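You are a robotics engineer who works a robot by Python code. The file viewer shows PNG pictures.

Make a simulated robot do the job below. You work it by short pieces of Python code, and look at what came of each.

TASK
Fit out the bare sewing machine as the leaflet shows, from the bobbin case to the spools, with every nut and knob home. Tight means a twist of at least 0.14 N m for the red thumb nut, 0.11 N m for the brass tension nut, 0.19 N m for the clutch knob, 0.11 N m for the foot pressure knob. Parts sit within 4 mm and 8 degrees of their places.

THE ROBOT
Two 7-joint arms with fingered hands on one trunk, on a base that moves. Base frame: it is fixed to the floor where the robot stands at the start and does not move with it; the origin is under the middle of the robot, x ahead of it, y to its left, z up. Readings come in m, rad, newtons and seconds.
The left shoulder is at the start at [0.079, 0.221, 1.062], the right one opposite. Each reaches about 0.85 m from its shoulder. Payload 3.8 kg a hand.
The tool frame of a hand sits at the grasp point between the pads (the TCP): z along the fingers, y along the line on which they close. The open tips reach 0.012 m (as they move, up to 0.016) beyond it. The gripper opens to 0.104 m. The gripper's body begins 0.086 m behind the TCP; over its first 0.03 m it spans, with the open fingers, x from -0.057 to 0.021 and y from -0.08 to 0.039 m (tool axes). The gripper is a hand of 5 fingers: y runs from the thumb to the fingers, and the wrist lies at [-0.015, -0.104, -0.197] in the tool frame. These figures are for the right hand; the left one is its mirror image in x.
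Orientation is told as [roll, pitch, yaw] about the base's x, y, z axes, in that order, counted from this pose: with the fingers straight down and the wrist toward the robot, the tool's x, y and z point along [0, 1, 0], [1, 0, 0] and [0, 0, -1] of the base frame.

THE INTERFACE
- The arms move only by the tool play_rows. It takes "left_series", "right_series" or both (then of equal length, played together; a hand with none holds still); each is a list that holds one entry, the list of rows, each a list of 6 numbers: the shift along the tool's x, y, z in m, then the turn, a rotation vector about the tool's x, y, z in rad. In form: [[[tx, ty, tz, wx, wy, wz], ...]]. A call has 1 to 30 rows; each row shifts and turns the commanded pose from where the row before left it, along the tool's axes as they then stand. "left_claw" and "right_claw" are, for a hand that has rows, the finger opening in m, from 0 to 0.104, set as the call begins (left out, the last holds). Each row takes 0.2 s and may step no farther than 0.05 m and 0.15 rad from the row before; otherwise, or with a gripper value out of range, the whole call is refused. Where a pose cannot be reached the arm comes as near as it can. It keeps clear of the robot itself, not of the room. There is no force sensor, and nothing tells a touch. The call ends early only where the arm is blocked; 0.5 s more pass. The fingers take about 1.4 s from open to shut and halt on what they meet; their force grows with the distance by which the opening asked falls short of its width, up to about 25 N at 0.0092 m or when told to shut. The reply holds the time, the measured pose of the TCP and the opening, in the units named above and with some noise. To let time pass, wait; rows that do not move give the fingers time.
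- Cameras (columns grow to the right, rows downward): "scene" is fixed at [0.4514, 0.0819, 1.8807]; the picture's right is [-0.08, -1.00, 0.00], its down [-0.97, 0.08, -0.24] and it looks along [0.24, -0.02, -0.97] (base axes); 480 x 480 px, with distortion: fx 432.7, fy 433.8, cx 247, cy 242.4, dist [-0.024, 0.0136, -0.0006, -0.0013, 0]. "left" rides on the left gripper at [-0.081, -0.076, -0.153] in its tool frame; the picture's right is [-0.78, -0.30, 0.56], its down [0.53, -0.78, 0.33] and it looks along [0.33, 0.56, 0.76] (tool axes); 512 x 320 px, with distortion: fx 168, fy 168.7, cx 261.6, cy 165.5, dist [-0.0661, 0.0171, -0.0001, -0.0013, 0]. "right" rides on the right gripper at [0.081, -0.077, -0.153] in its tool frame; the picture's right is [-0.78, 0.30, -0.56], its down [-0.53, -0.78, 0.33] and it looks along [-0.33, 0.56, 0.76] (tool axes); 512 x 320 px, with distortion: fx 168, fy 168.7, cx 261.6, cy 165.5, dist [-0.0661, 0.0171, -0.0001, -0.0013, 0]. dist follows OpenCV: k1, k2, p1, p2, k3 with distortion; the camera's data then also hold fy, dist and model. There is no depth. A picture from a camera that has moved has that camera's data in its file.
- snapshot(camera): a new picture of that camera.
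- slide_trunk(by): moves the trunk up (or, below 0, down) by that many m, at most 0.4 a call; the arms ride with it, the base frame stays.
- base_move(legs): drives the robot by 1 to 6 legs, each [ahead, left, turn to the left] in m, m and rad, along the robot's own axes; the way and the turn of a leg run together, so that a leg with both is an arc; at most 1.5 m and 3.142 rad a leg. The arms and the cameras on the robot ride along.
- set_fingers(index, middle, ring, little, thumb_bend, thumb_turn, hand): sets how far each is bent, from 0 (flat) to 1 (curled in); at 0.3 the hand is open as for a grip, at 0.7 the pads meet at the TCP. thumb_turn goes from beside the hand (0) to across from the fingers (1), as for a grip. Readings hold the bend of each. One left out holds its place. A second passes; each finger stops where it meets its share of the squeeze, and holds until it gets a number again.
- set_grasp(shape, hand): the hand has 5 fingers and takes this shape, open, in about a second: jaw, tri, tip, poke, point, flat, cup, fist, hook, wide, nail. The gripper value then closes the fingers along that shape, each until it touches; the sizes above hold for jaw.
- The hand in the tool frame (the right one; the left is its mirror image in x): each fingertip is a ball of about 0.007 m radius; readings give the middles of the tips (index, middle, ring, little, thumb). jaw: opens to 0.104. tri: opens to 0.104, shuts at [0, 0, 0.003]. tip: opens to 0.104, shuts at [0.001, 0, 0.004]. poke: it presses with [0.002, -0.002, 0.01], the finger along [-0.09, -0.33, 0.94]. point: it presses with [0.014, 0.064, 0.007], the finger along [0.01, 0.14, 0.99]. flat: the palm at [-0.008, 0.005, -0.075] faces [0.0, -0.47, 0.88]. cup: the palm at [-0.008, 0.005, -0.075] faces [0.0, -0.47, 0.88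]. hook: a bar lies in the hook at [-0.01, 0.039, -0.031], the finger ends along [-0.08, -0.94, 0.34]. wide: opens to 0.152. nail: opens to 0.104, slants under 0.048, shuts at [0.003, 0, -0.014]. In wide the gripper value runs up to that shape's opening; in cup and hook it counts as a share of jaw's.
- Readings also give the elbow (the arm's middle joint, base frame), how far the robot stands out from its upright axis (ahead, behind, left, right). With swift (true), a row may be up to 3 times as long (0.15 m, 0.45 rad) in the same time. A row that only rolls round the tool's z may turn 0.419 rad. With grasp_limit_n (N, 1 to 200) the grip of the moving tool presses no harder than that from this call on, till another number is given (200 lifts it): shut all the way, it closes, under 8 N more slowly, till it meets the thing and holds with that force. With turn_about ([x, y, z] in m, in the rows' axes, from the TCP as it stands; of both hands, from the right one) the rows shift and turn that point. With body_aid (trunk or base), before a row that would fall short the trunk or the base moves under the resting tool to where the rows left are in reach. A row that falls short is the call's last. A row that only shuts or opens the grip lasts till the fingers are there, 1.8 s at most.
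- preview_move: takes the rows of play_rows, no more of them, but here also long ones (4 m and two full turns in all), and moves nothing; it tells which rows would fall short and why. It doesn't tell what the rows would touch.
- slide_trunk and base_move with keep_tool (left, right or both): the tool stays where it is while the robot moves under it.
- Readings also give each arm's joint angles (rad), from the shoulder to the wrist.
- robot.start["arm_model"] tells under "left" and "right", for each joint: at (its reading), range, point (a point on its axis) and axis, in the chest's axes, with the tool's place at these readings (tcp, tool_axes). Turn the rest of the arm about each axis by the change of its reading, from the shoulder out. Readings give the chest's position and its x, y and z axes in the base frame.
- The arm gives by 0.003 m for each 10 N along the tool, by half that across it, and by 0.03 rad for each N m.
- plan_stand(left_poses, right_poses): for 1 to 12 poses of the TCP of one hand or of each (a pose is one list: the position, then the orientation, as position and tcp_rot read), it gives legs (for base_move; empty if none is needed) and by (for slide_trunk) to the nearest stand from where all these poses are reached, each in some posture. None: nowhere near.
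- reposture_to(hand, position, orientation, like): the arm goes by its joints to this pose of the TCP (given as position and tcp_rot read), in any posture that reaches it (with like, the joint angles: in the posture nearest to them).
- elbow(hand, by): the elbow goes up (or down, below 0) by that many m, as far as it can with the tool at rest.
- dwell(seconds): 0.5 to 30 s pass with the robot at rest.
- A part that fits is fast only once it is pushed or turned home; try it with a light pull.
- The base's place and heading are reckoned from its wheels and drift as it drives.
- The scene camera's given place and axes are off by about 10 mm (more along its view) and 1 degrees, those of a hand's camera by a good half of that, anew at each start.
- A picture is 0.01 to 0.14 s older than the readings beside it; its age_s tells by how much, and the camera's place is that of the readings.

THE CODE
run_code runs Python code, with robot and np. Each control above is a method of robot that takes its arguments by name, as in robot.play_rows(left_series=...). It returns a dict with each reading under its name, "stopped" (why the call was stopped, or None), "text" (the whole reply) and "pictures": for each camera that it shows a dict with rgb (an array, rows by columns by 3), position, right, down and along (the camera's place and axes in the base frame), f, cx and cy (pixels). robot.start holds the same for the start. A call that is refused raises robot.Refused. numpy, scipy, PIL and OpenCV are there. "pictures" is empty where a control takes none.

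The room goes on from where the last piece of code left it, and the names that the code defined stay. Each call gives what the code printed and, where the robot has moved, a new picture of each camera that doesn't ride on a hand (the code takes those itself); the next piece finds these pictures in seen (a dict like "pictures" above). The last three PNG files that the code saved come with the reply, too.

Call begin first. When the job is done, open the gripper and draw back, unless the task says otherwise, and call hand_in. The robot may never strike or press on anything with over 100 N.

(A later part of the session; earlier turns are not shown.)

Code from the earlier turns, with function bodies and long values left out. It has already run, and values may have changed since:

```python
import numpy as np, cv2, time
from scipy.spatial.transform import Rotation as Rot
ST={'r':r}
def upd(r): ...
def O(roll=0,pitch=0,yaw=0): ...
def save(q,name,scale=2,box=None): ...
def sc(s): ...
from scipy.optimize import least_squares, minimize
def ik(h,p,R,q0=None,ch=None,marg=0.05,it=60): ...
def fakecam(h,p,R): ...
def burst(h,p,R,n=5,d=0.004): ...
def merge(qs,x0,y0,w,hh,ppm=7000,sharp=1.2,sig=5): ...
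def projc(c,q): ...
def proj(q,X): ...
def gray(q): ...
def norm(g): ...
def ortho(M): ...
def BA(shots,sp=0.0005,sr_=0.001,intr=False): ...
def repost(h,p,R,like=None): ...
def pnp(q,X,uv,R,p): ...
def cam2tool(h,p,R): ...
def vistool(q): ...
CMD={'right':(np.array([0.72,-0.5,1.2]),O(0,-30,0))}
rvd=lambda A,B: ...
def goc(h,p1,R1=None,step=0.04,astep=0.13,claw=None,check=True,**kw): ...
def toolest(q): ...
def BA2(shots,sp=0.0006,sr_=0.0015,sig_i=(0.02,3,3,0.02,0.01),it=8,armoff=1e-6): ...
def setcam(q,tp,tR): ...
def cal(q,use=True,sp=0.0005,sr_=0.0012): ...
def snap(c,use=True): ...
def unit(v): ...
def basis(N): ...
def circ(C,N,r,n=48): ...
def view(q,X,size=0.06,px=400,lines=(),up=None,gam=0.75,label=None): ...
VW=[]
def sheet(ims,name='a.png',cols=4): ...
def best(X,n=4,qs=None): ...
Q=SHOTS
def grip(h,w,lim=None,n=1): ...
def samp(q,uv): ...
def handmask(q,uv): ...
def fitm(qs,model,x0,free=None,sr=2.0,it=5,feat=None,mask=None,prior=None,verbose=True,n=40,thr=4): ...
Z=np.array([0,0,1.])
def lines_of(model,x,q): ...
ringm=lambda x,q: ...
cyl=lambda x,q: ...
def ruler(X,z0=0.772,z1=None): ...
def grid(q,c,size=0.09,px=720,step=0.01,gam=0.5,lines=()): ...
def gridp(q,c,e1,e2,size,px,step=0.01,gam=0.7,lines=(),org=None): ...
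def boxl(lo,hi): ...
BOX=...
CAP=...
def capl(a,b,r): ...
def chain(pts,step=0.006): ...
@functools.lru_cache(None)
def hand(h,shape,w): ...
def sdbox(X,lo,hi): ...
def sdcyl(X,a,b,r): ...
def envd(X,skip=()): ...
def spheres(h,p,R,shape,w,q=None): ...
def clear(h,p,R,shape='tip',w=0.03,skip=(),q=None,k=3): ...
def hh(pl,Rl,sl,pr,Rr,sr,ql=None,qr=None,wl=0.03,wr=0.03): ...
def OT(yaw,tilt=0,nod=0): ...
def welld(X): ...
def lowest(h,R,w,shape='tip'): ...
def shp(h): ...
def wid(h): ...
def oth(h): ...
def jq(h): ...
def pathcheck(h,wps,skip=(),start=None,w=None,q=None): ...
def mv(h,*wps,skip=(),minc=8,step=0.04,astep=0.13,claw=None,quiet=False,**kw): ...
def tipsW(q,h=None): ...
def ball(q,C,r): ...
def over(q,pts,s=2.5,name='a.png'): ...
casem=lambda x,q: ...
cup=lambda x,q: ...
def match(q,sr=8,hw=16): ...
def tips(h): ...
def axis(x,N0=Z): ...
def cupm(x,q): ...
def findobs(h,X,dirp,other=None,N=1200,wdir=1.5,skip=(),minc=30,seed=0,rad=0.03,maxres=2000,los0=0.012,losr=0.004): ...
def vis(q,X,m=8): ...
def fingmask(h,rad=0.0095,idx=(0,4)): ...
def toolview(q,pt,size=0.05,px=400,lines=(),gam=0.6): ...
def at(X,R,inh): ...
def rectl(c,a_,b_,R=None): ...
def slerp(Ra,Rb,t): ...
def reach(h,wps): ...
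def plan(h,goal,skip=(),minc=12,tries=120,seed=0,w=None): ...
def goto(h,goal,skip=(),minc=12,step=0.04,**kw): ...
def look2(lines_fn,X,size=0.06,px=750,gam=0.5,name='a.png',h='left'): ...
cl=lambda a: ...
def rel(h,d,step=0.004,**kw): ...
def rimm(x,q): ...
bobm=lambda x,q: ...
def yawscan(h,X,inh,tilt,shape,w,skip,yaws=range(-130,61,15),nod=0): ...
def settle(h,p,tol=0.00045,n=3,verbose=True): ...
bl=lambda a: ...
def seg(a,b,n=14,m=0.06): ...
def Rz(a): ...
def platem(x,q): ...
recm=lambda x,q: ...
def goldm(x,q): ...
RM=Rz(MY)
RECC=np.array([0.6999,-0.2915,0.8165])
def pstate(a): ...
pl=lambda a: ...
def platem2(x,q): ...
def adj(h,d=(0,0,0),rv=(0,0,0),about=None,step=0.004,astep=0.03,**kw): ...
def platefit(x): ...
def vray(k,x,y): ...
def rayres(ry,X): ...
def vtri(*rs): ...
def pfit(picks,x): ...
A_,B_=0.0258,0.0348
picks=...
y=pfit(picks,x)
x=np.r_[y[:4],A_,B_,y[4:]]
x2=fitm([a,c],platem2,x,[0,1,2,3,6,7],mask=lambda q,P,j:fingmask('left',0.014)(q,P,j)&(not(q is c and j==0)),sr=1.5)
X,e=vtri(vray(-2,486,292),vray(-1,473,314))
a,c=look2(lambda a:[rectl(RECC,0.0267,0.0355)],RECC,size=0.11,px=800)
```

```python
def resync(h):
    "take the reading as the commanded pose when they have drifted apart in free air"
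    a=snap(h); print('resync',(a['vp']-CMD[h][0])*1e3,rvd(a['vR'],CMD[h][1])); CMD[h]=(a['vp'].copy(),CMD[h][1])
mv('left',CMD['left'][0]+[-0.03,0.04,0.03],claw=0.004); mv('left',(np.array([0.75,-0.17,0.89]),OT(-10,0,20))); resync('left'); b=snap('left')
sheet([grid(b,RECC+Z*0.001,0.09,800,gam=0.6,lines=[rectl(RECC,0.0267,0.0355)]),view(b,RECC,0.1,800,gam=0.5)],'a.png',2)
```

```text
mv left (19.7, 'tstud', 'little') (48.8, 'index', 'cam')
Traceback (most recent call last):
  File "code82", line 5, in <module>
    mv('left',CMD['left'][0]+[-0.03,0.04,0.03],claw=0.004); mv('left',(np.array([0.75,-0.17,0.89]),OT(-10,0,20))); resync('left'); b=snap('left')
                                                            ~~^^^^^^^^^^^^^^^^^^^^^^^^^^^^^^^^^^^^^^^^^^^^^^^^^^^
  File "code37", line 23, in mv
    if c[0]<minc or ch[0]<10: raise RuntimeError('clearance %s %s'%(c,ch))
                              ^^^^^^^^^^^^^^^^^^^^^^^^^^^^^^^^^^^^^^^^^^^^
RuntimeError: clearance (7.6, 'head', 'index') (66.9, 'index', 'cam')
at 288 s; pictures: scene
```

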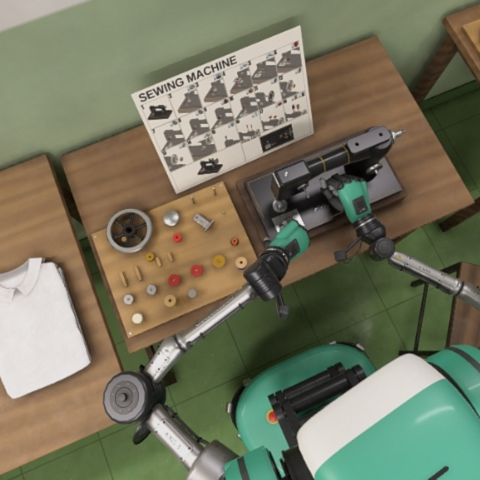

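```python
upd(robot.dwell(seconds=0.6)); goto('left',(np.array([0.76,-0.17,0.89]),O(0,-22,-5))); b=snap('left'); print((b['vp']-CMD['left'][0])*1e3)
sheet([grid(b,RECC+Z*0.001,0.09,800,gam=0.6,lines=[rectl(RECC,0.0267,0.0355)]),view(b,RECC,0.1,800,gam=0.5)],'a.png',2)
```

```text
mv left (31.5, 'head', 'index') (71.8, 'index', 'cam')
[0.6653 0.9191 2.0046]
at 293 s; pictures: scene, a.png
```

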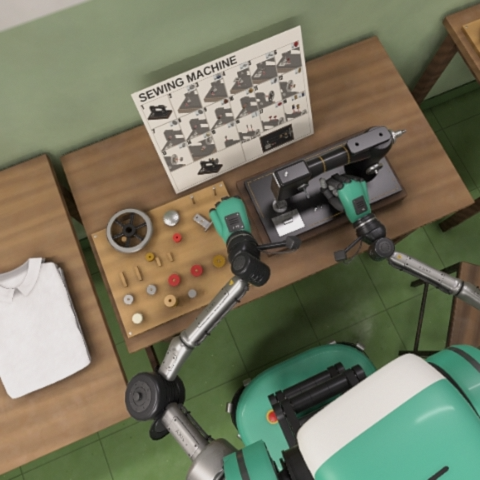

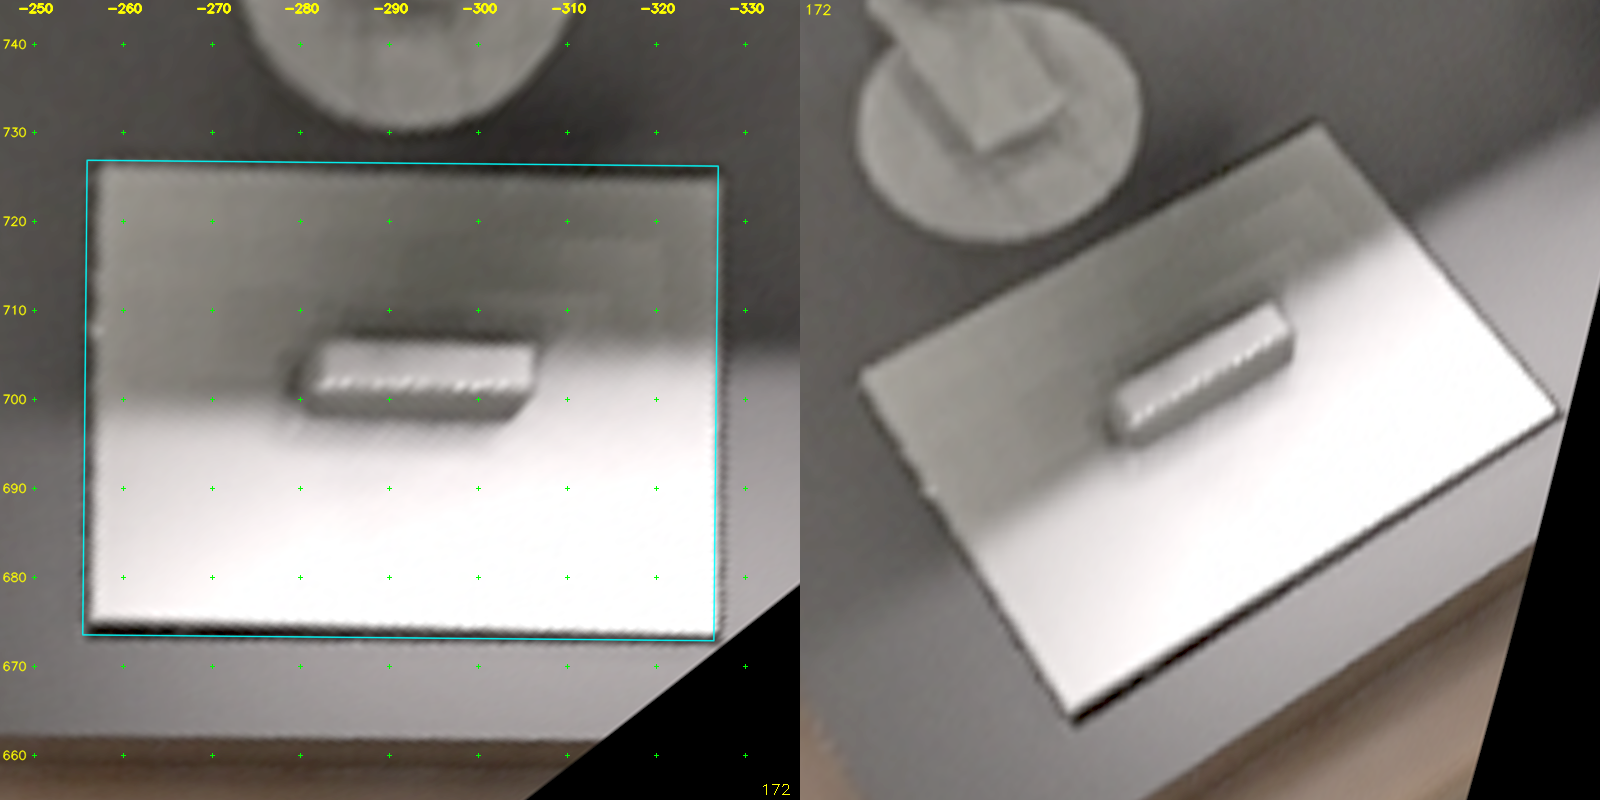

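```python
CMD['left']=(CMD['left'][0]+[0.0005,0.0002,0.0025],CMD['left'][1])
print(tips('left')[[0,4]])
RN=OT(-90,36); INN=np.array([0,-0.0005,0.0035])
pn=at([0.6875,-0.2935,0.8285],RN,INN)
goto('left',(pn+[-0.005,0,0.02],RN)); mv('left',pn,step=0.007,minc=2); a=settle('left',pn)
rel('left',[0.0065,0,0],step=0.0012)
a,c=look2(lambda a:[rectl(RECC,0.0267,0.0355)],RECC,size=0.11,px=800)
```

```text
[[-0.0004  0.0094  0.0037]
 [ 0.0004 -0.01    0.003 ]]
mv left (17.3, 'tstud', 'little') (39.8, 'index', 'cam')
mv left (4.6, 'bed', 'index') (36.4, 'palm', 'cam')
settle err mm [-0.01  0.25  0.29] nm 28 it 2
nm 28 33 vp-cmd [-2.7563 -0.6871  0.1085] w 0.0066 [ -0.4   9.4   3.7  -1.6 -10.2   2.7]
at 300 s; pictures: scene, a.png
```

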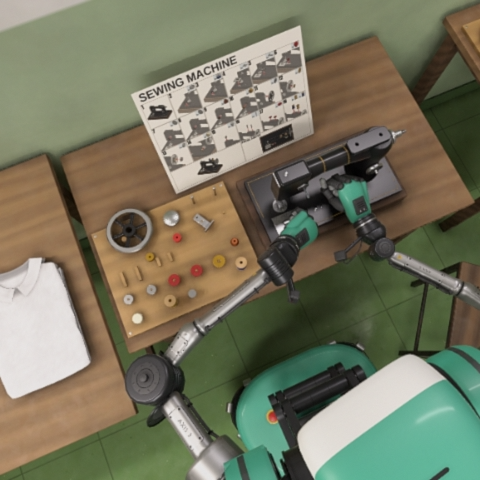

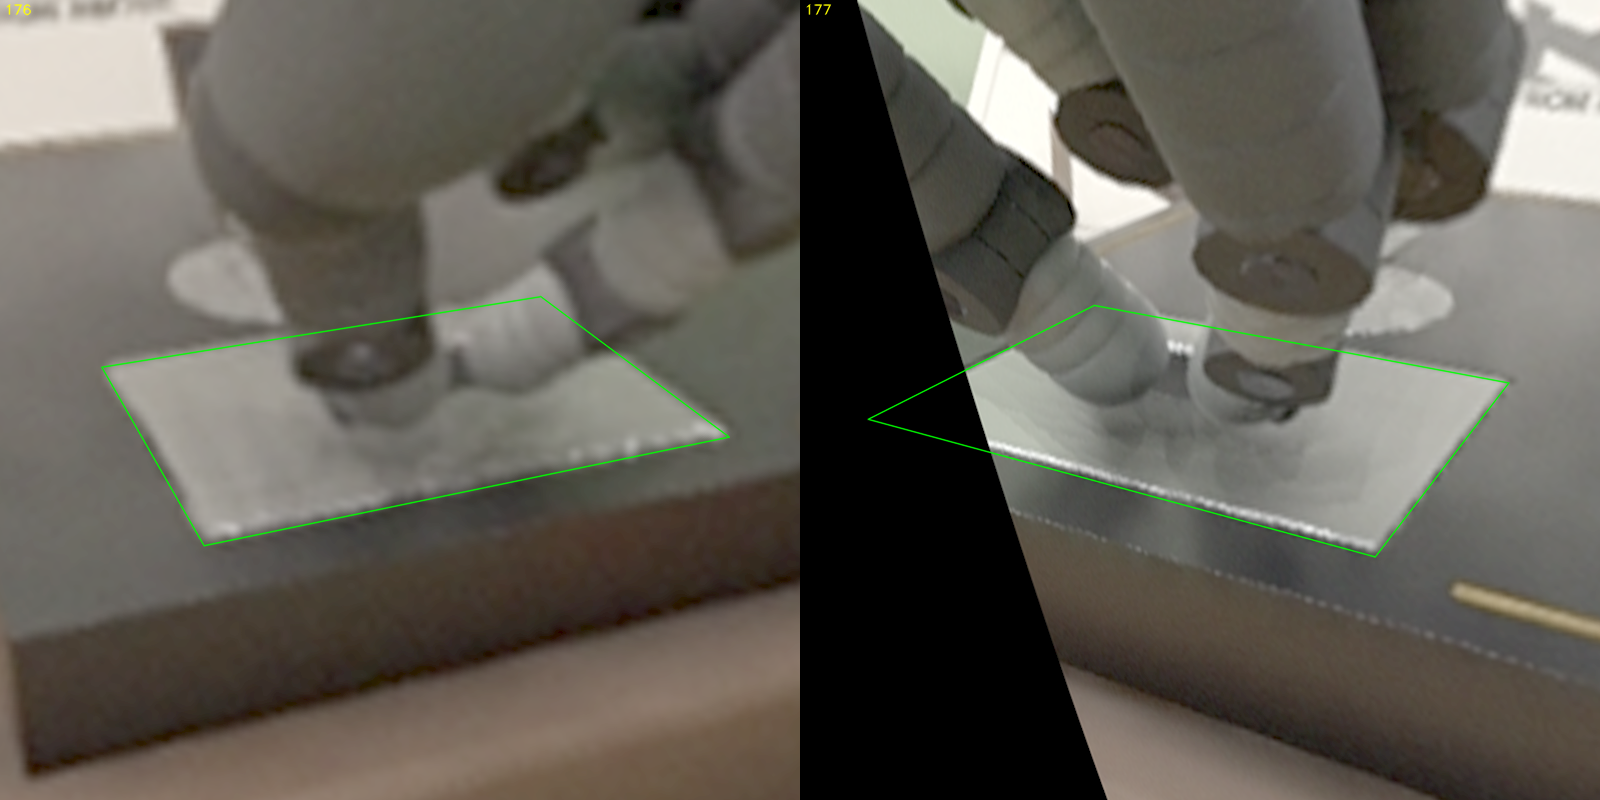

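```python
rel('left',[-0.005,0,0],step=0.003); rel('left',[0,0,0.012],step=0.006)
pn=at([0.7002,-0.2912,0.8243+0.0072],RN,INN); mv('left',pn+[0,0,0.004],minc=2); rel('left',[0,0,-0.0075],step=0.002); a=snap('left'); print((a['vp']-CMD['left'][0])*1e3)
rel('left',[0,0,0.015],step=0.006); mv('left',CMD['left'][0]+[-0.03,0.04,0.03]); c=snap('right')
goto('left',(np.array([0.86,-0.01,0.87]),O(0,-10,-10))); b=snap('left')
qs=[b]+[Q[i] for i in(39,38,68,37)]
sheet([view(c,RECC,0.11,500,[rectl(RECC,0.0267,0.0355)],gam=0.5)]+[grid(q,[0.80,-0.094,0.7855],0.08,500,gam=0.8) for q in qs],'a.png',3)
```

```text
mv left (11.6, 'bed', 'index') (50.2, 'palm', 'cam')
[ 0.3925 -1.2549  5.5814]
mv left (18.5, 'tstud', 'little') (54.0, 'index', 'cam')
mv left (36.3, 'head', 'little') (82.1, 'index', 'cam')
at 309 s; pictures: scene, a.png
```

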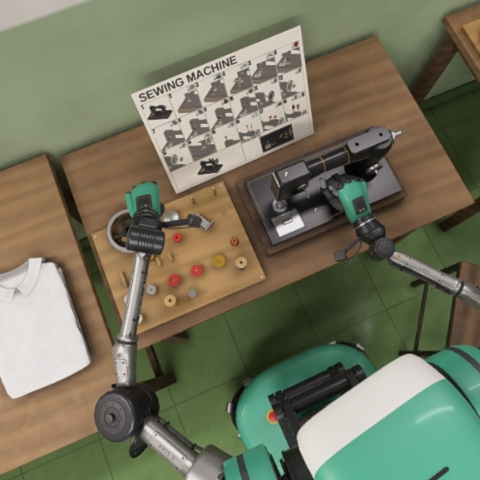

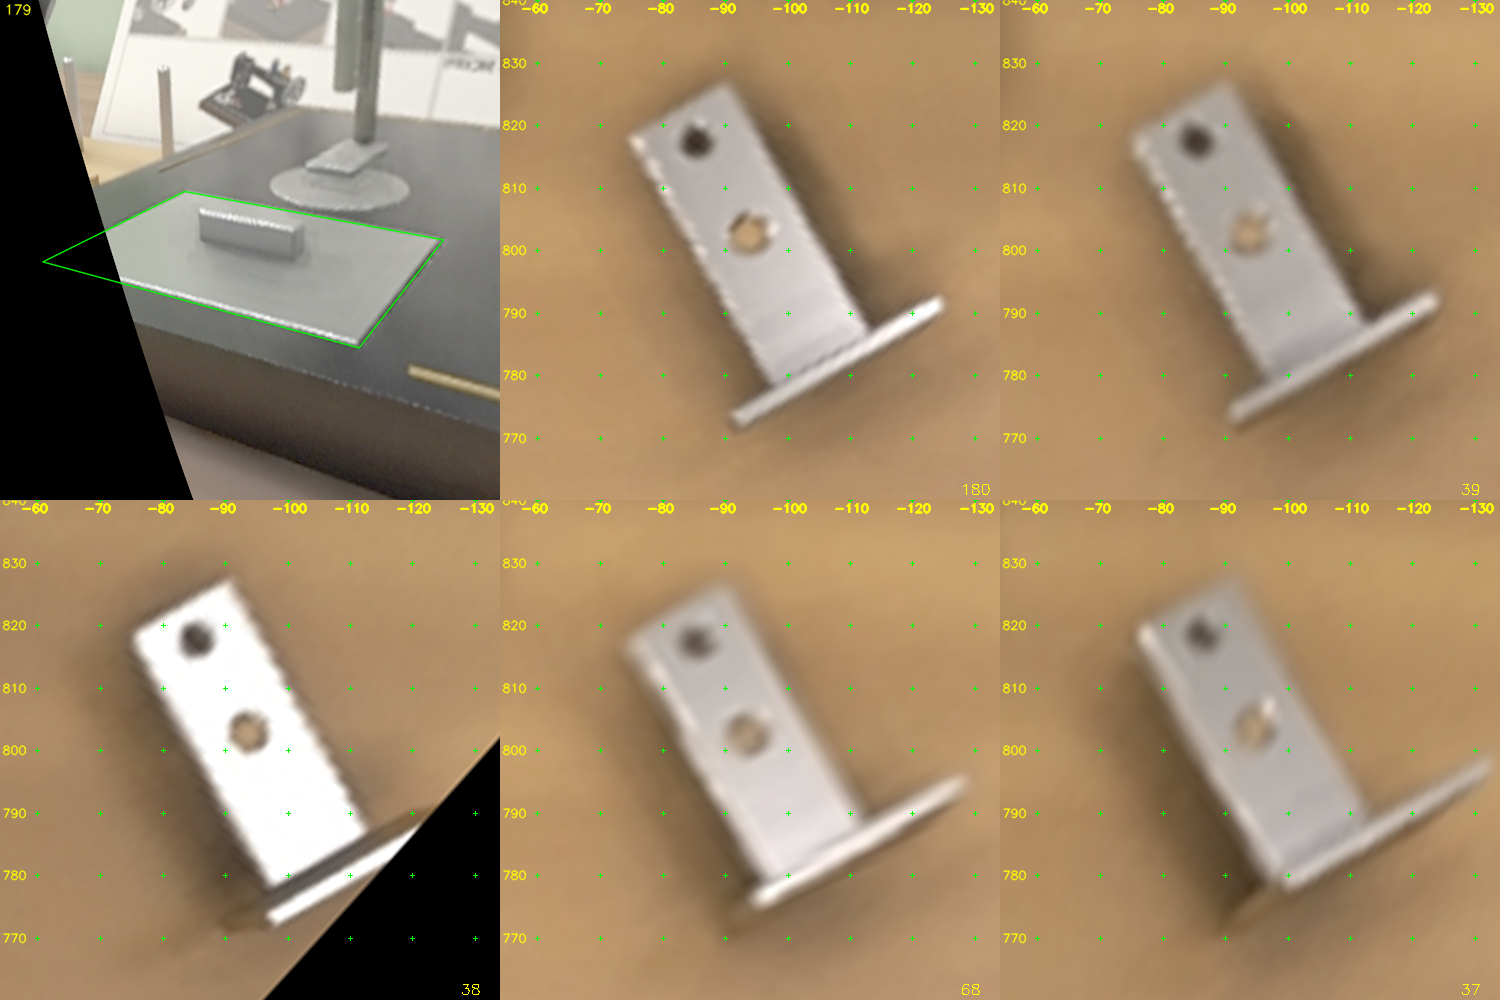

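```python
def guidel(x):
    "x: big hole on the top face (3), heading, [roll,pitch]"
    R=Rz(x[3])@(Rot.from_rotvec([x[4],x[5],0]).as_matrix() if len(x)>4 else np.eye(3)); P=np.array(x[:3]); G=GD
    return [P+boxl([-G['f0'],-G['hw'],-G['t']],[G['tail'],G['hw'],0])@R.T,P+boxl([-G['f0']-G['ft'],-G['fw'],-G['t']],[-G['f0'],G['fw'],G['fh']])@R.T,circ(P,R[:,2],0.003),circ(P+R[:,0]*G['sp'],R[:,2],0.002)]
GD=dict(f0=0.0232,ft=0.0024,hw=0.008,fw=0.017,t=0.0028,tail=0.0225,fh=0.011,sp=0.0168)
G0=np.r_[0.8027,-0.0937,0.785,np.radians(29.6)]
sheet([view(q,G0[:3]+[-0.008,-0.004,0],0.065,500,guidel(G0)) for q in(b,Q[38],Q[81],Q[90],Q[89],Q[83])],'a.png',3)
GS=np.array([0.701,-0.3684,0.8295])
qs=best(GS,6); 
sheet([view(q,GS+[0,-0.007,-0.006],0.04,400,[np.array([GS,GS-Z*0.013]),np.array([[0.7009,-0.385,0.8165],[0.7009,-0.385,0.82]])],gam=0.6) for q in qs+[Q[34],Q[31]]],'b.png',4)
```

```text
at 309 s; pictures: a.png, b.png
```

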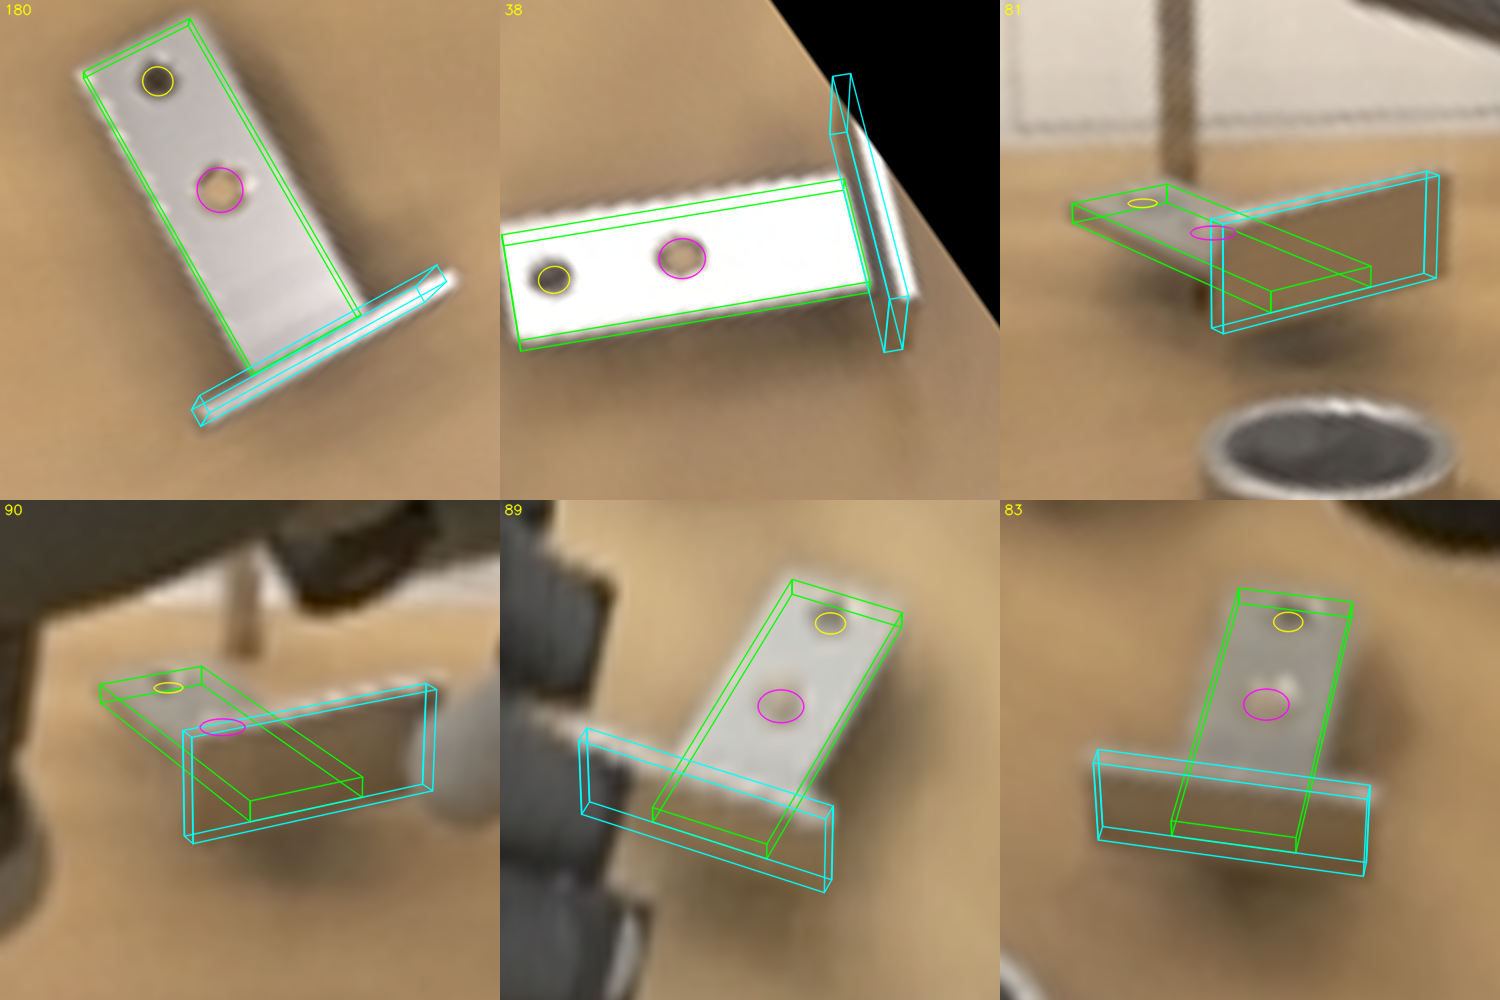

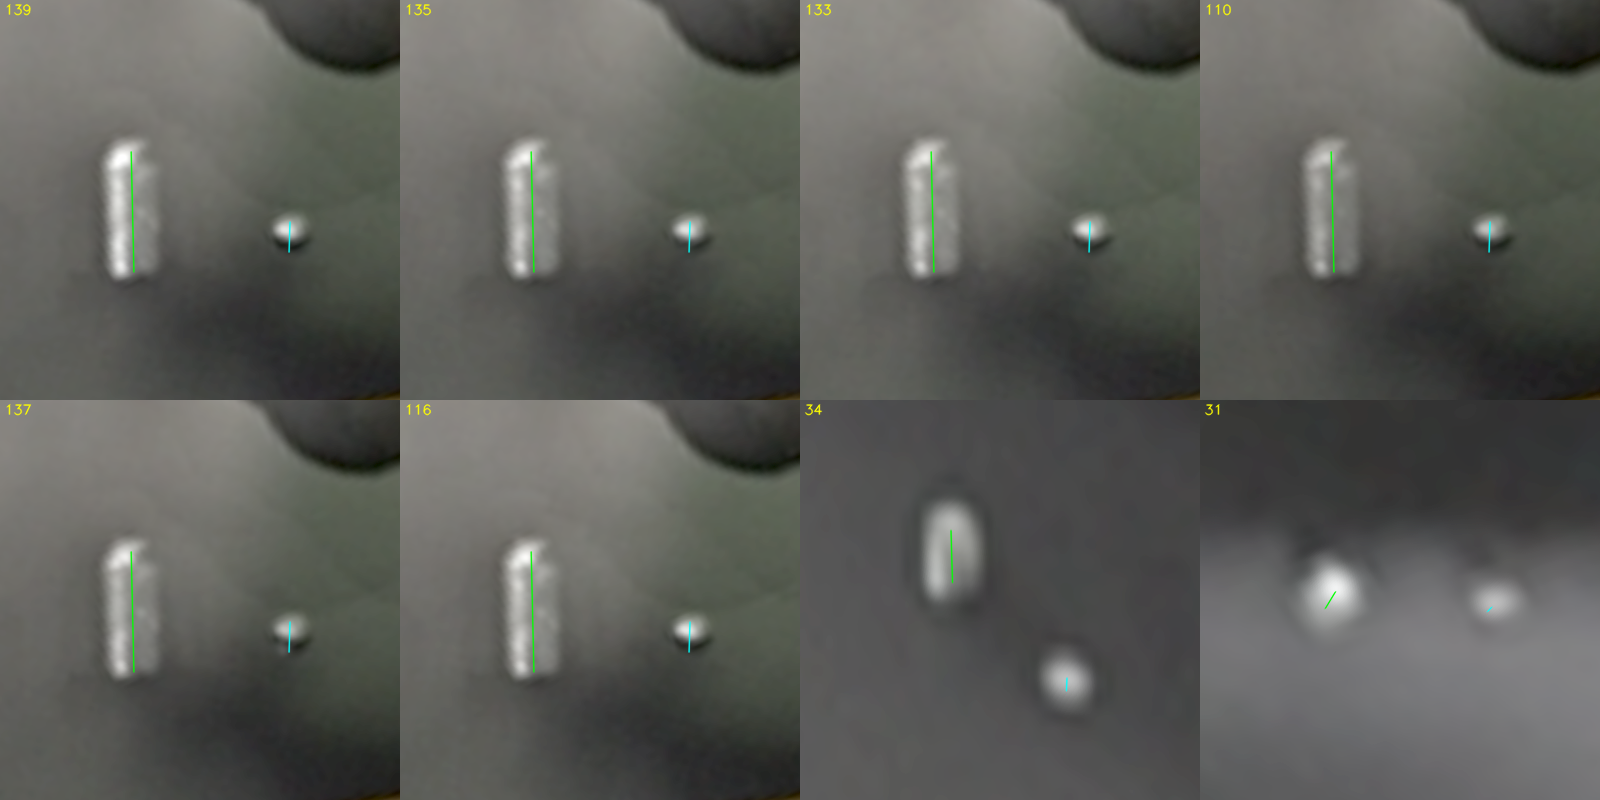

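```python
GD.update(f0=0.0238,fw=0.0175); G0[2]=0.7857; GS=np.array([0.701,-0.3685,0.8305]); GP=np.array([0.7009,-0.3852,0.8195])
BOX.pop('fence',None); CAP.pop('guide',None)
ING=np.array([0.0,-0.001,0.0034])
def gpose(G,tilt,dz=0.0089): 
    R=OT(np.degrees(G[3]),tilt); return at(G[:3]+Rz(G[3])@[-0.025,0,dz],R,ING),R
for hd in(29.6,0,-30,-60,-90.5):
    p,R=gpose(np.r_[G0[:3],np.radians(hd)],0); q,e=ik('left',p,R,marg=0.1); print(hd,clear('left',p,R,'tip',0.012,q=q),round(e,4))
p,R=gpose(np.r_[G0[:3],np.radians(-90.5)],38); print(clear('left',p,R,'tip',0.012))
for tilt in(30,36,42):
    p,R=gpose(np.r_[GS[:2],0.8193,np.radians(-90.5)],tilt); print(tilt,clear('left',p,R,'tip',0.004,('bed','plinth')),clear('left',p+Z*0.016,R,'tip',0.004,('bed','plinth')),ik('left',p,R,marg=0.1)[1])
grip('left',0.014); p,R=gpose(G0,0); goto('left',(p+Z*0.025,R)); a=snap('left'); t=tipsW(a); print((a['vp']-CMD['left'][0])*1e3)
sheet([view(a,G0[:3]+Z*0.01,0.09,700,guidel(G0)+[ball(a,t[0],0.007),ball(a,t[4],0.0075)])],'a.png',1)
```

```text
29.6 [(13.0, 'board', 'index'), (27.0, 'table', 'index'), (28.8, 'head', 'cam')] 0.0001
0 [(13.0, 'board', 'index'), (27.0, 'table', 'index'), (31.4, 'pin1', 'index')] 0.0
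-30 [(13.0, 'board', 'index'), (27.0, 'table', 'index'), (35.4, 'pin1', 'ring')] 0.0
-60 [(13.0, 'board', 'index'), (20.8, 'pin1', 'little'), (21.2, 'rednut', 'thumb')] 0.0
-90.5 [(13.0, 'board', 'index'), (13.2, 'pin1', 'little'), (19.2, 'rednut', 'thumb')] 0.0
[(13.1, 'board', 'thumb'), (14.2, 'rednut', 'thumb'), (22.7, 'clutch', 'thumb')]
30 [(5.3, 'tstud', 'palm'), (14.9, 'head', 'little'), (23.8, 'tbase', 'little')] [(-1.1, 'tstud', 'little'), (14.9, 'head', 'little'), (16.1, 'tbase', 'little')] 0.0001277747343209163
36 [(15.6, 'tstud', 'palm'), (21.5, 'head', 'little'), (29.4, 'tbase', 'little')] [(3.9, 'tstud', 'little'), (21.5, 'head', 'little'), (21.6, 'tbase', 'little')] 0.00011679922405261573
42 [(21.0, 'tstud', 'little'), (28.2, 'head', 'little'), (34.5, 'tbase', 'little')] [(10.3, 'tstud', 'little'), (27.7, 'tbase', 'little'), (28.2, 'head', 'little')] 8.556765040817968e-05
mv left (29.0, 'head', 'cam') (188.1, 'cam', 'thumb')
[-0.0138 -0.2857 -1.4755]
at 311 s; pictures: scene, a.png
```

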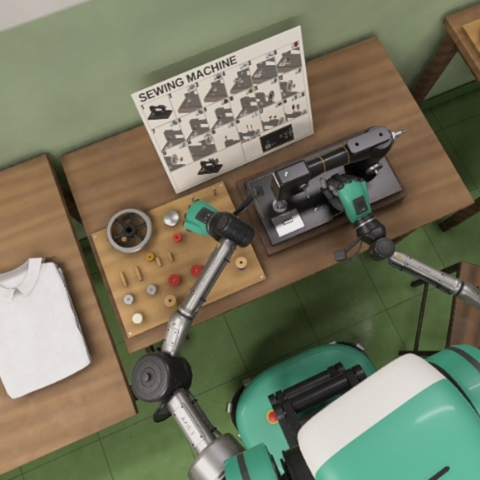

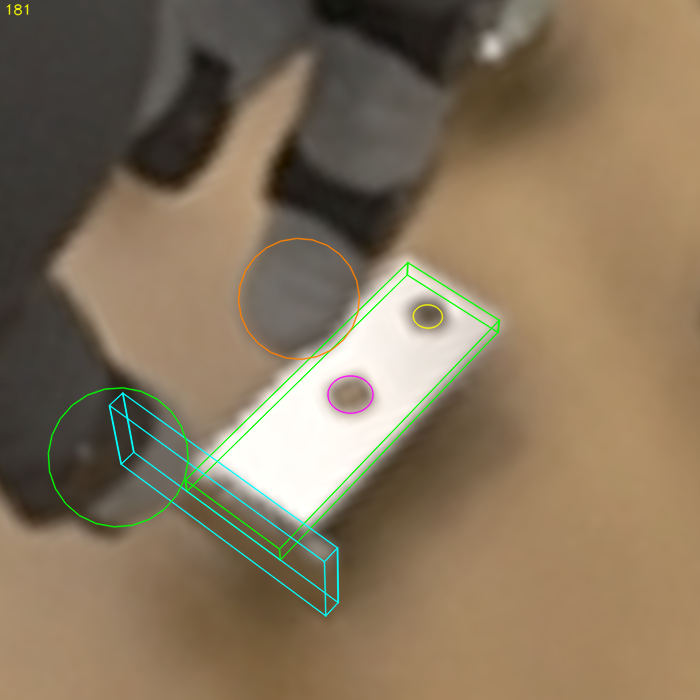

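```python
def approach(h,p,d=(0,0,0.004),step=0.006,skip=(),tol=0.0004):
    "go to p+d, null the error by sight there, then make the last bit in the same direction"
    d=np.array(d,float); a=snap(h); off=a['vp']-CMD[h][0]
    if np.linalg.norm(off)>0.006: off*=0
    rel(h,p+d-off-CMD[h][0],step=step); a=snap(h); rel(h,p-a['vp'],step=0.002); return settle(h,p,tol,n=2)
a=approach('left',p)
r=grip('left',0.0,5); print(r['left_grip_width'],tips('left')[[0,4]]); b=snap('left')
adj('left',rv=[0,0,np.radians(-30)],about=G0[:3]+CMD['left'][0]-b['vp'],astep=0.06); c=snap('left')
G1=G0.copy(); G1[3]-=np.radians(30)
sheet([view(q,G0[:3]+Z*0.005,0.08,520,guidel(G)) for q,G in((a,G0),(b,G0),(c,G1))],'a.png',3)
```

```text
settle err mm [-0.35  0.07 -0.21] nm 11 it 0
0.0003 [[-0.002   0.0015  0.0025]
 [-0.0014 -0.0066  0.0016]]
at 317 s; pictures: scene, a.png
```

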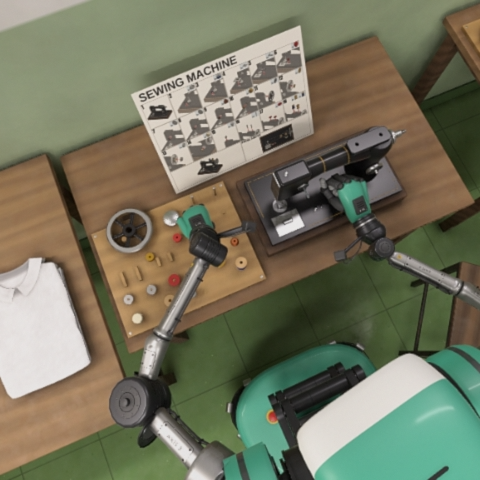

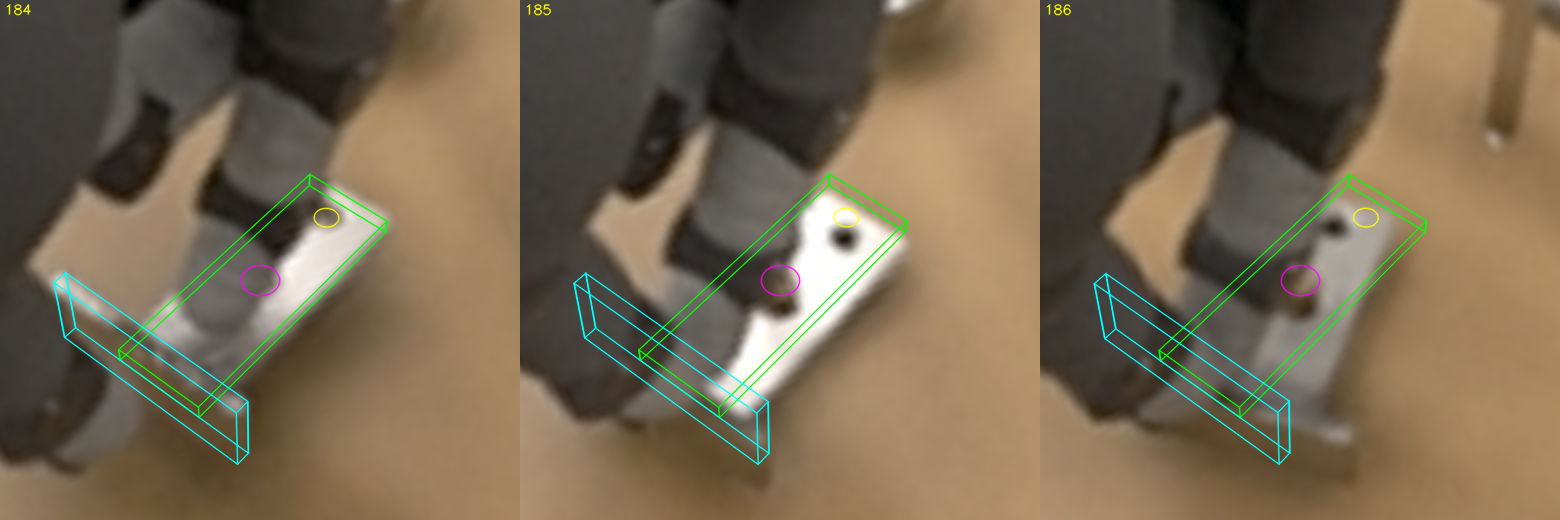

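```python
print(tips('left')[[0,4]],ST['r']['left_grip_width'])
ob=findobs('right',G0[:3]+[-0.012,0,0.003],[-0.35,-0.8,0.45],minc=25,los0=0.02,losr=0.002,wdir=1)
goto('right',ob,minc=14); d=snap('right')
sheet([view(c,G0[:3]+Z*0.005,0.08,750),view(d,G0[:3]+[-0.01,0,0.003],0.08,750,guidel(G1))],'a.png',2)
```

```text
[[-0.002   0.0015  0.0025]
 [ 0.     -0.0054  0.0014]] 0.0001
no obs
Traceback (most recent call last):
  File "code89", line 4, in <module>
    goto('right',ob,minc=14); d=snap('right')
    ~~~~^^^^^^^^^^^^^^^^^^^^
  File "code55", line 24, in goto
    wps,lim=plan(h,goal,skip,minc); return mv(h,*wps,skip=skip,minc=lim-0.1,step=step,**kw)
            ~~~~^^^^^^^^^^^^^^^^^^
  File "code55", line 9, in plan
    rg=np.random.default_rng(seed); p0,Ra=CMD[h]; p1,Rb=np.array(goal[0],float),goal[1]
                                                                 ~~~~^^^
TypeError: 'NoneType' object is not subscriptable
at 317 s; pictures: none, as the robot has not moved
```

```python
Xg=G0[:3]+[-0.012,0,0.006]
for dirp in([-0.2,-0.7,0.6],[-0.8,-0.5,0.3],[0.2,-0.6,0.7]):
    ob=findobs('right',Xg,dirp,minc=18,los0=0.03,losr=0.0,wdir=0.6,rad=0.02)
    if ob: break
d=snap('right')
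sheet([view(q,G0[:3]+[-0.012,0,0.003],0.06,520) for q in(a,b,c)],'a.png',3); save(d,'b.png',2.5)
```

```text
no obs
obs [ 0.721  -0.2881  0.8447] [-25. -52.   4.] D 0.226 dir [-0.92 -0.29  0.25] uv [53. 65.]
at 317 s; pictures: a.png, b.png
```

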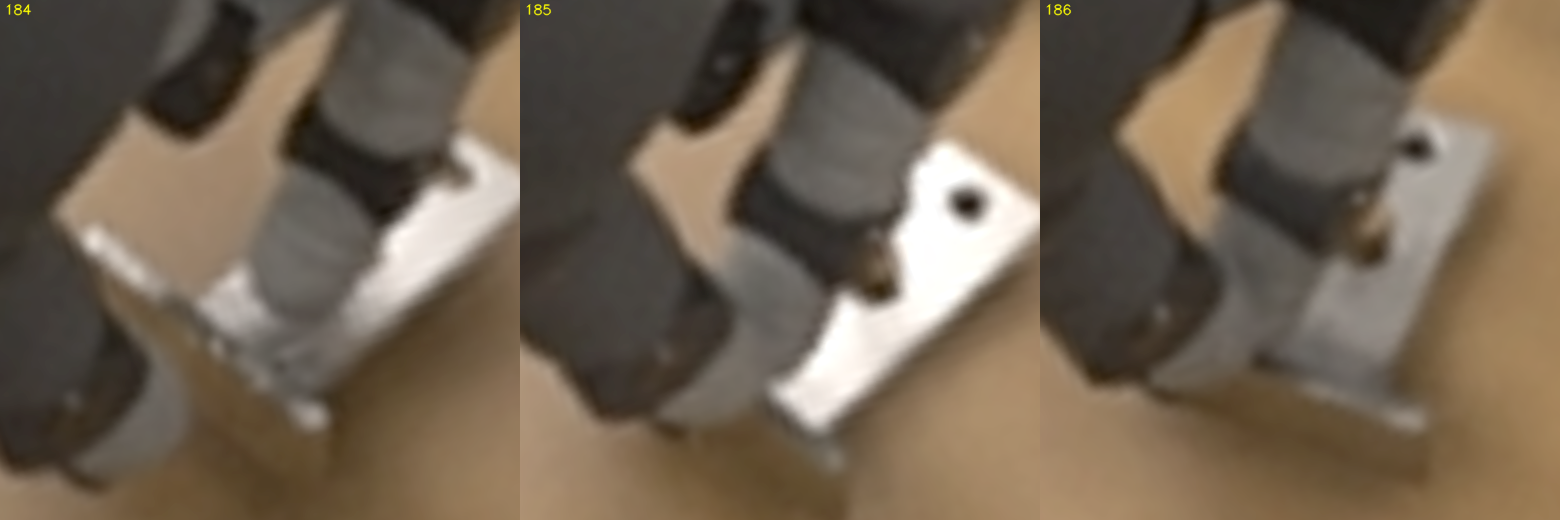

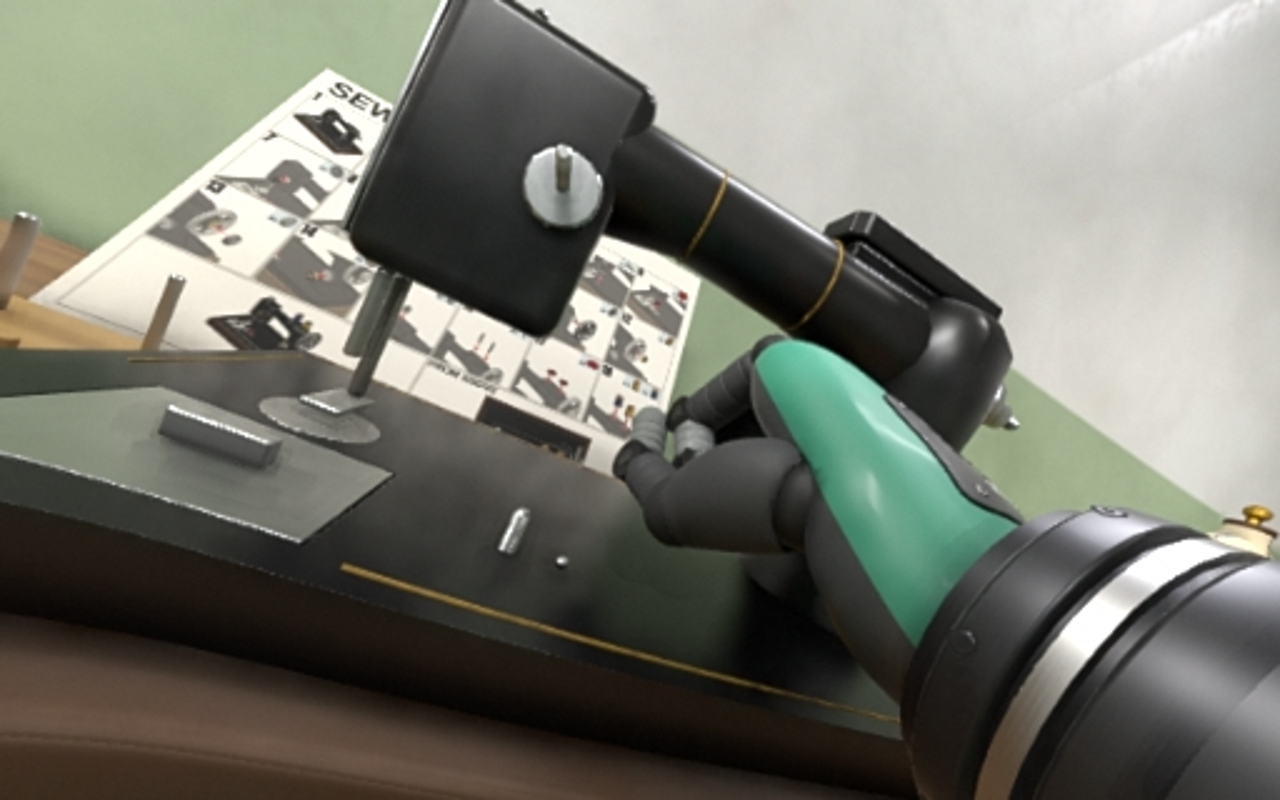

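```python
grip('left',0.016); rel('left',[0,0,0.03],step=0.008); a=snap('left')
mv('left',(np.array([0.84,-0.02,0.86]),O(0,-10,-10))); b=snap('left')
goto('left',(np.array([0.80,-0.02,0.845]),O(0,-45,-10))); c=snap('left')
G1=G0.copy(); G1[3]=np.radians(17); G1[2]-=0.006
sheet([grid(b,[0.80,-0.094,0.780],0.08,520,gam=0.8),view(a,G1[:3],0.08,520,guidel(G1)),view(c,G1[:3],0.08,520,guidel(G1))],'a.png',3)
```

```text
mv left (37.7, 'pin1', 'index') (208.5, 'cam', 'cam')
mv left (32.5, 'rednut', 'thumb') (233.8, 'cam', 'cam')
at 322 s; pictures: scene, a.png
```

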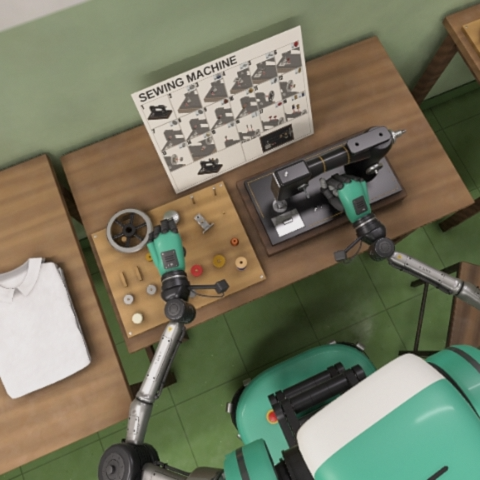

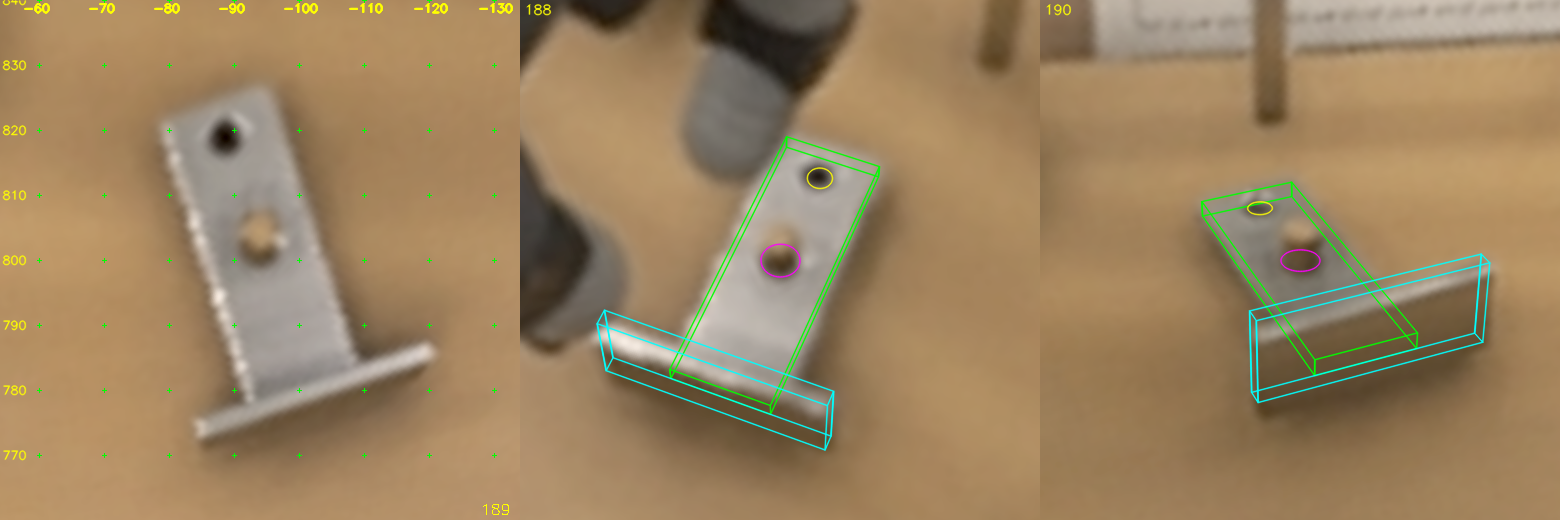

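```python
G1=np.r_[0.8027,-0.0938,0.7797,np.radians(18.3),0,np.radians(-6.2)]
def gR(G): return Rz(G[3])@(Rot.from_rotvec([G[4],G[5],0]).as_matrix() if len(G)>4 else np.eye(3))
F=G1[:3]+gR(G1)@[-0.025,0,0.0062]; print(F)
R=OT(18.3-90,0); p=at(F,R,ING); print(clear('left',p,R,'tip',0.046))
grip('left',0.046); goto('left',(p+Z*0.025,R)); a0=snap('left'); a=approach('left',p)
r=grip('left',0.0,7); print(r['left_grip_width'],tips('left')[[0,4]]); b=snap('left')
rel('left',[0,0,0.004],step=0.0015); c=snap('left'); print(tips('left')[[0,4]])
sheet([view(q,G1[:3]+[-0.008,0,0.003],0.08,520,guidel(G1+np.r_[0,0,dz,0,0,0])) for q,dz in((a,0),(b,0),(c,c['vp'][2]-b['vp'][2]))],'a.png',3)
```

```text
[ 0.7785 -0.1018  0.7832]
[(1.6, 'board', 'index'), (10.9, 'peg1', 'index'), (15.6, 'table', 'index')]
mv left (18.3, 'rednut', 'thumb') (239.4, 'cam', 'cam')
settle err mm [ 0.25 -0.04 -0.29] nm 94 it 1
0.031 [[ 0.0003  0.0219  0.0045]
 [ 0.0006 -0.023   0.0025]]
[[ 0.0003  0.0219  0.0045]
 [ 0.0006 -0.023   0.0025]]
at 331 s; pictures: scene, a.png
```

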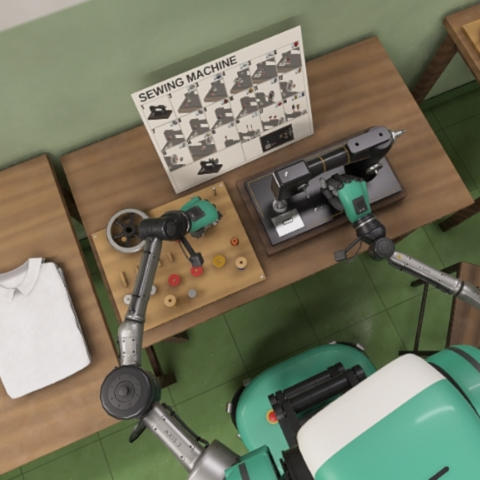

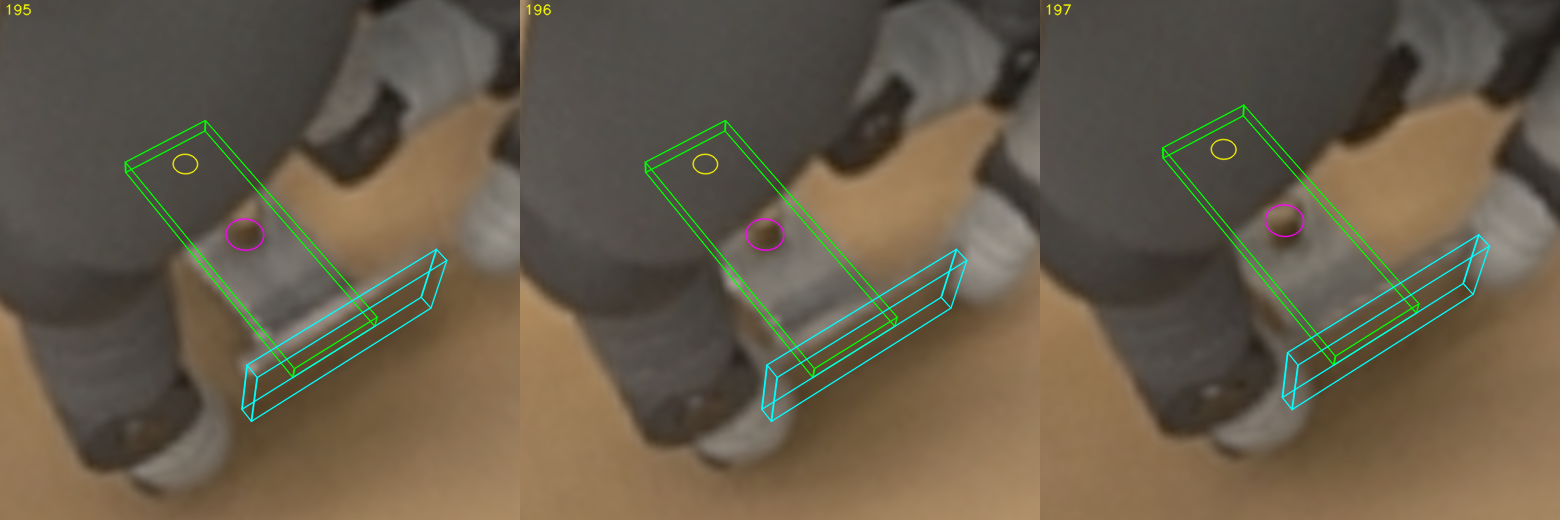

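```python
rel('left',[0,0,-0.003],step=0.0015); b=snap('left')
about=G1[:3]+CMD['left'][0]-b['vp']; dR=Rz(np.radians(-56)); pe=about+dR@(CMD['left'][0]-about); Re=dR@CMD['left'][1]
def arc(h,about,axis_,ang,n=None,adv=0.0):
    p,R=CMD[h]; n=n or max(1,int(np.ceil(abs(ang)/0.1))); ax=unit(axis_); out=[]
    for i in range(1,n+1):
        dR=Rot.from_rotvec(ax*ang*i/n).as_matrix(); out.append((about+dR@(p-about)+ax*adv*i/n,dR@R))
    return out
mv('left',*arc('left',about,Z,np.radians(-56),16),skip=('board','table'),minc=2); c=snap('left')
grip('left',0.046); rel('left',[0,0,0.03],step=0.01); d=snap('left')
G2=G1.copy(); G2[3]-=np.radians(56)
sheet([view(q,G1[:3]+[-0.008,0,0.003],0.08,520,guidel(G)) for q,G in((b,G1),(c,G2),(d,G2))],'a.png',3)
```

```text
Traceback (most recent call last):
  File "code93", line 9, in <module>
    mv('left',*arc('left',about,Z,np.radians(-56),16),skip=('board','table'),minc=2); c=snap('left')
    ~~^^^^^^^^^^^^^^^^^^^^^^^^^^^^^^^^^^^^^^^^^^^^^^^^^^^^^^^^^^^^^^^^^^^^^^^^^^^^^^
  File "code37", line 28, in mv
    if not t.startswith('every row'): raise RuntimeError(t[:600])
                                      ^^^^^^^^^^^^^^^^^^^^^^^^^^^
RuntimeError: left hand would fall short: row 14, 16 (row 14: the arm is stretched; short by 0.002 m and 0.052 rad; the last pose is in reach with the trunk moved by -0.05 m; with body_aid the robot looks for a place from which the rows are in reach)
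left fingertips at the last pose, as now bent (base frame): [[0.757, 0.17, 0.785], [0.77, 0.187, 0.847], [0.787, 0.184, 0.853], [0.799, 0.182, 0.858], [0.769, 0.207, 0.785]]
at 332 s; pictures: scene
```

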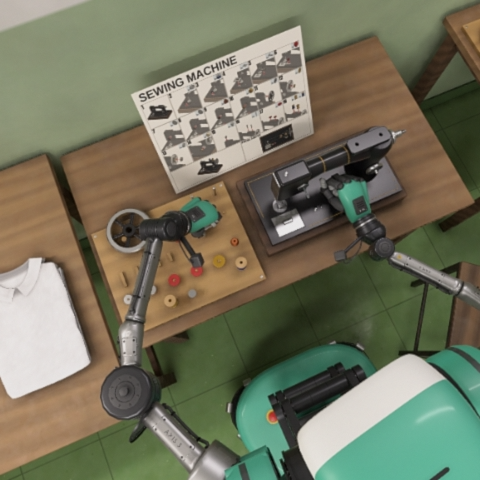

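```python
mv('left',*arc('left',about,Z,np.radians(-40),12),skip=('board','table'),minc=2); c=snap('left')
grip('left',0.046); rel('left',[0,0,0.04],step=0.01); d=snap('left')
G2=G1.copy(); G2[3]-=np.radians(40)
F=G2[:3]+gR(G2)@[-0.025,0,0.0062]; R=OT(np.degrees(G2[3])+90,0); p=at(F,R,ING); print(clear('left',p,R,'tip',0.046),ik('left',p,R,marg=0.1))
mv('left',(np.array([0.76,-0.05,0.86]),OT(-20,0))); e=snap('left')
sheet([view(q,G1[:3]+[-0.008,0,0.003],0.08,520,guidel(G)) for q,G in((c,G2),(d,G2),(e,G2))],'a.png',3)
```

```text
mv left (19.1, 'rednut', 'thumb') (252.5, 'index', 'thumb')
[(1.6, 'board', 'index'), (10.1, 'rednut', 'index'), (15.6, 'table', 'index')] (array([ 1.7499,  0.2195, -1.7159,  1.1099,  1.026 , -1.7283,  2.0908]), np.float64(1.0885561768604443e-05))
mv left (34.7, 'rednut', 'thumb') (255.1, 'cam', 'cam')
at 341 s; pictures: scene, a.png
```

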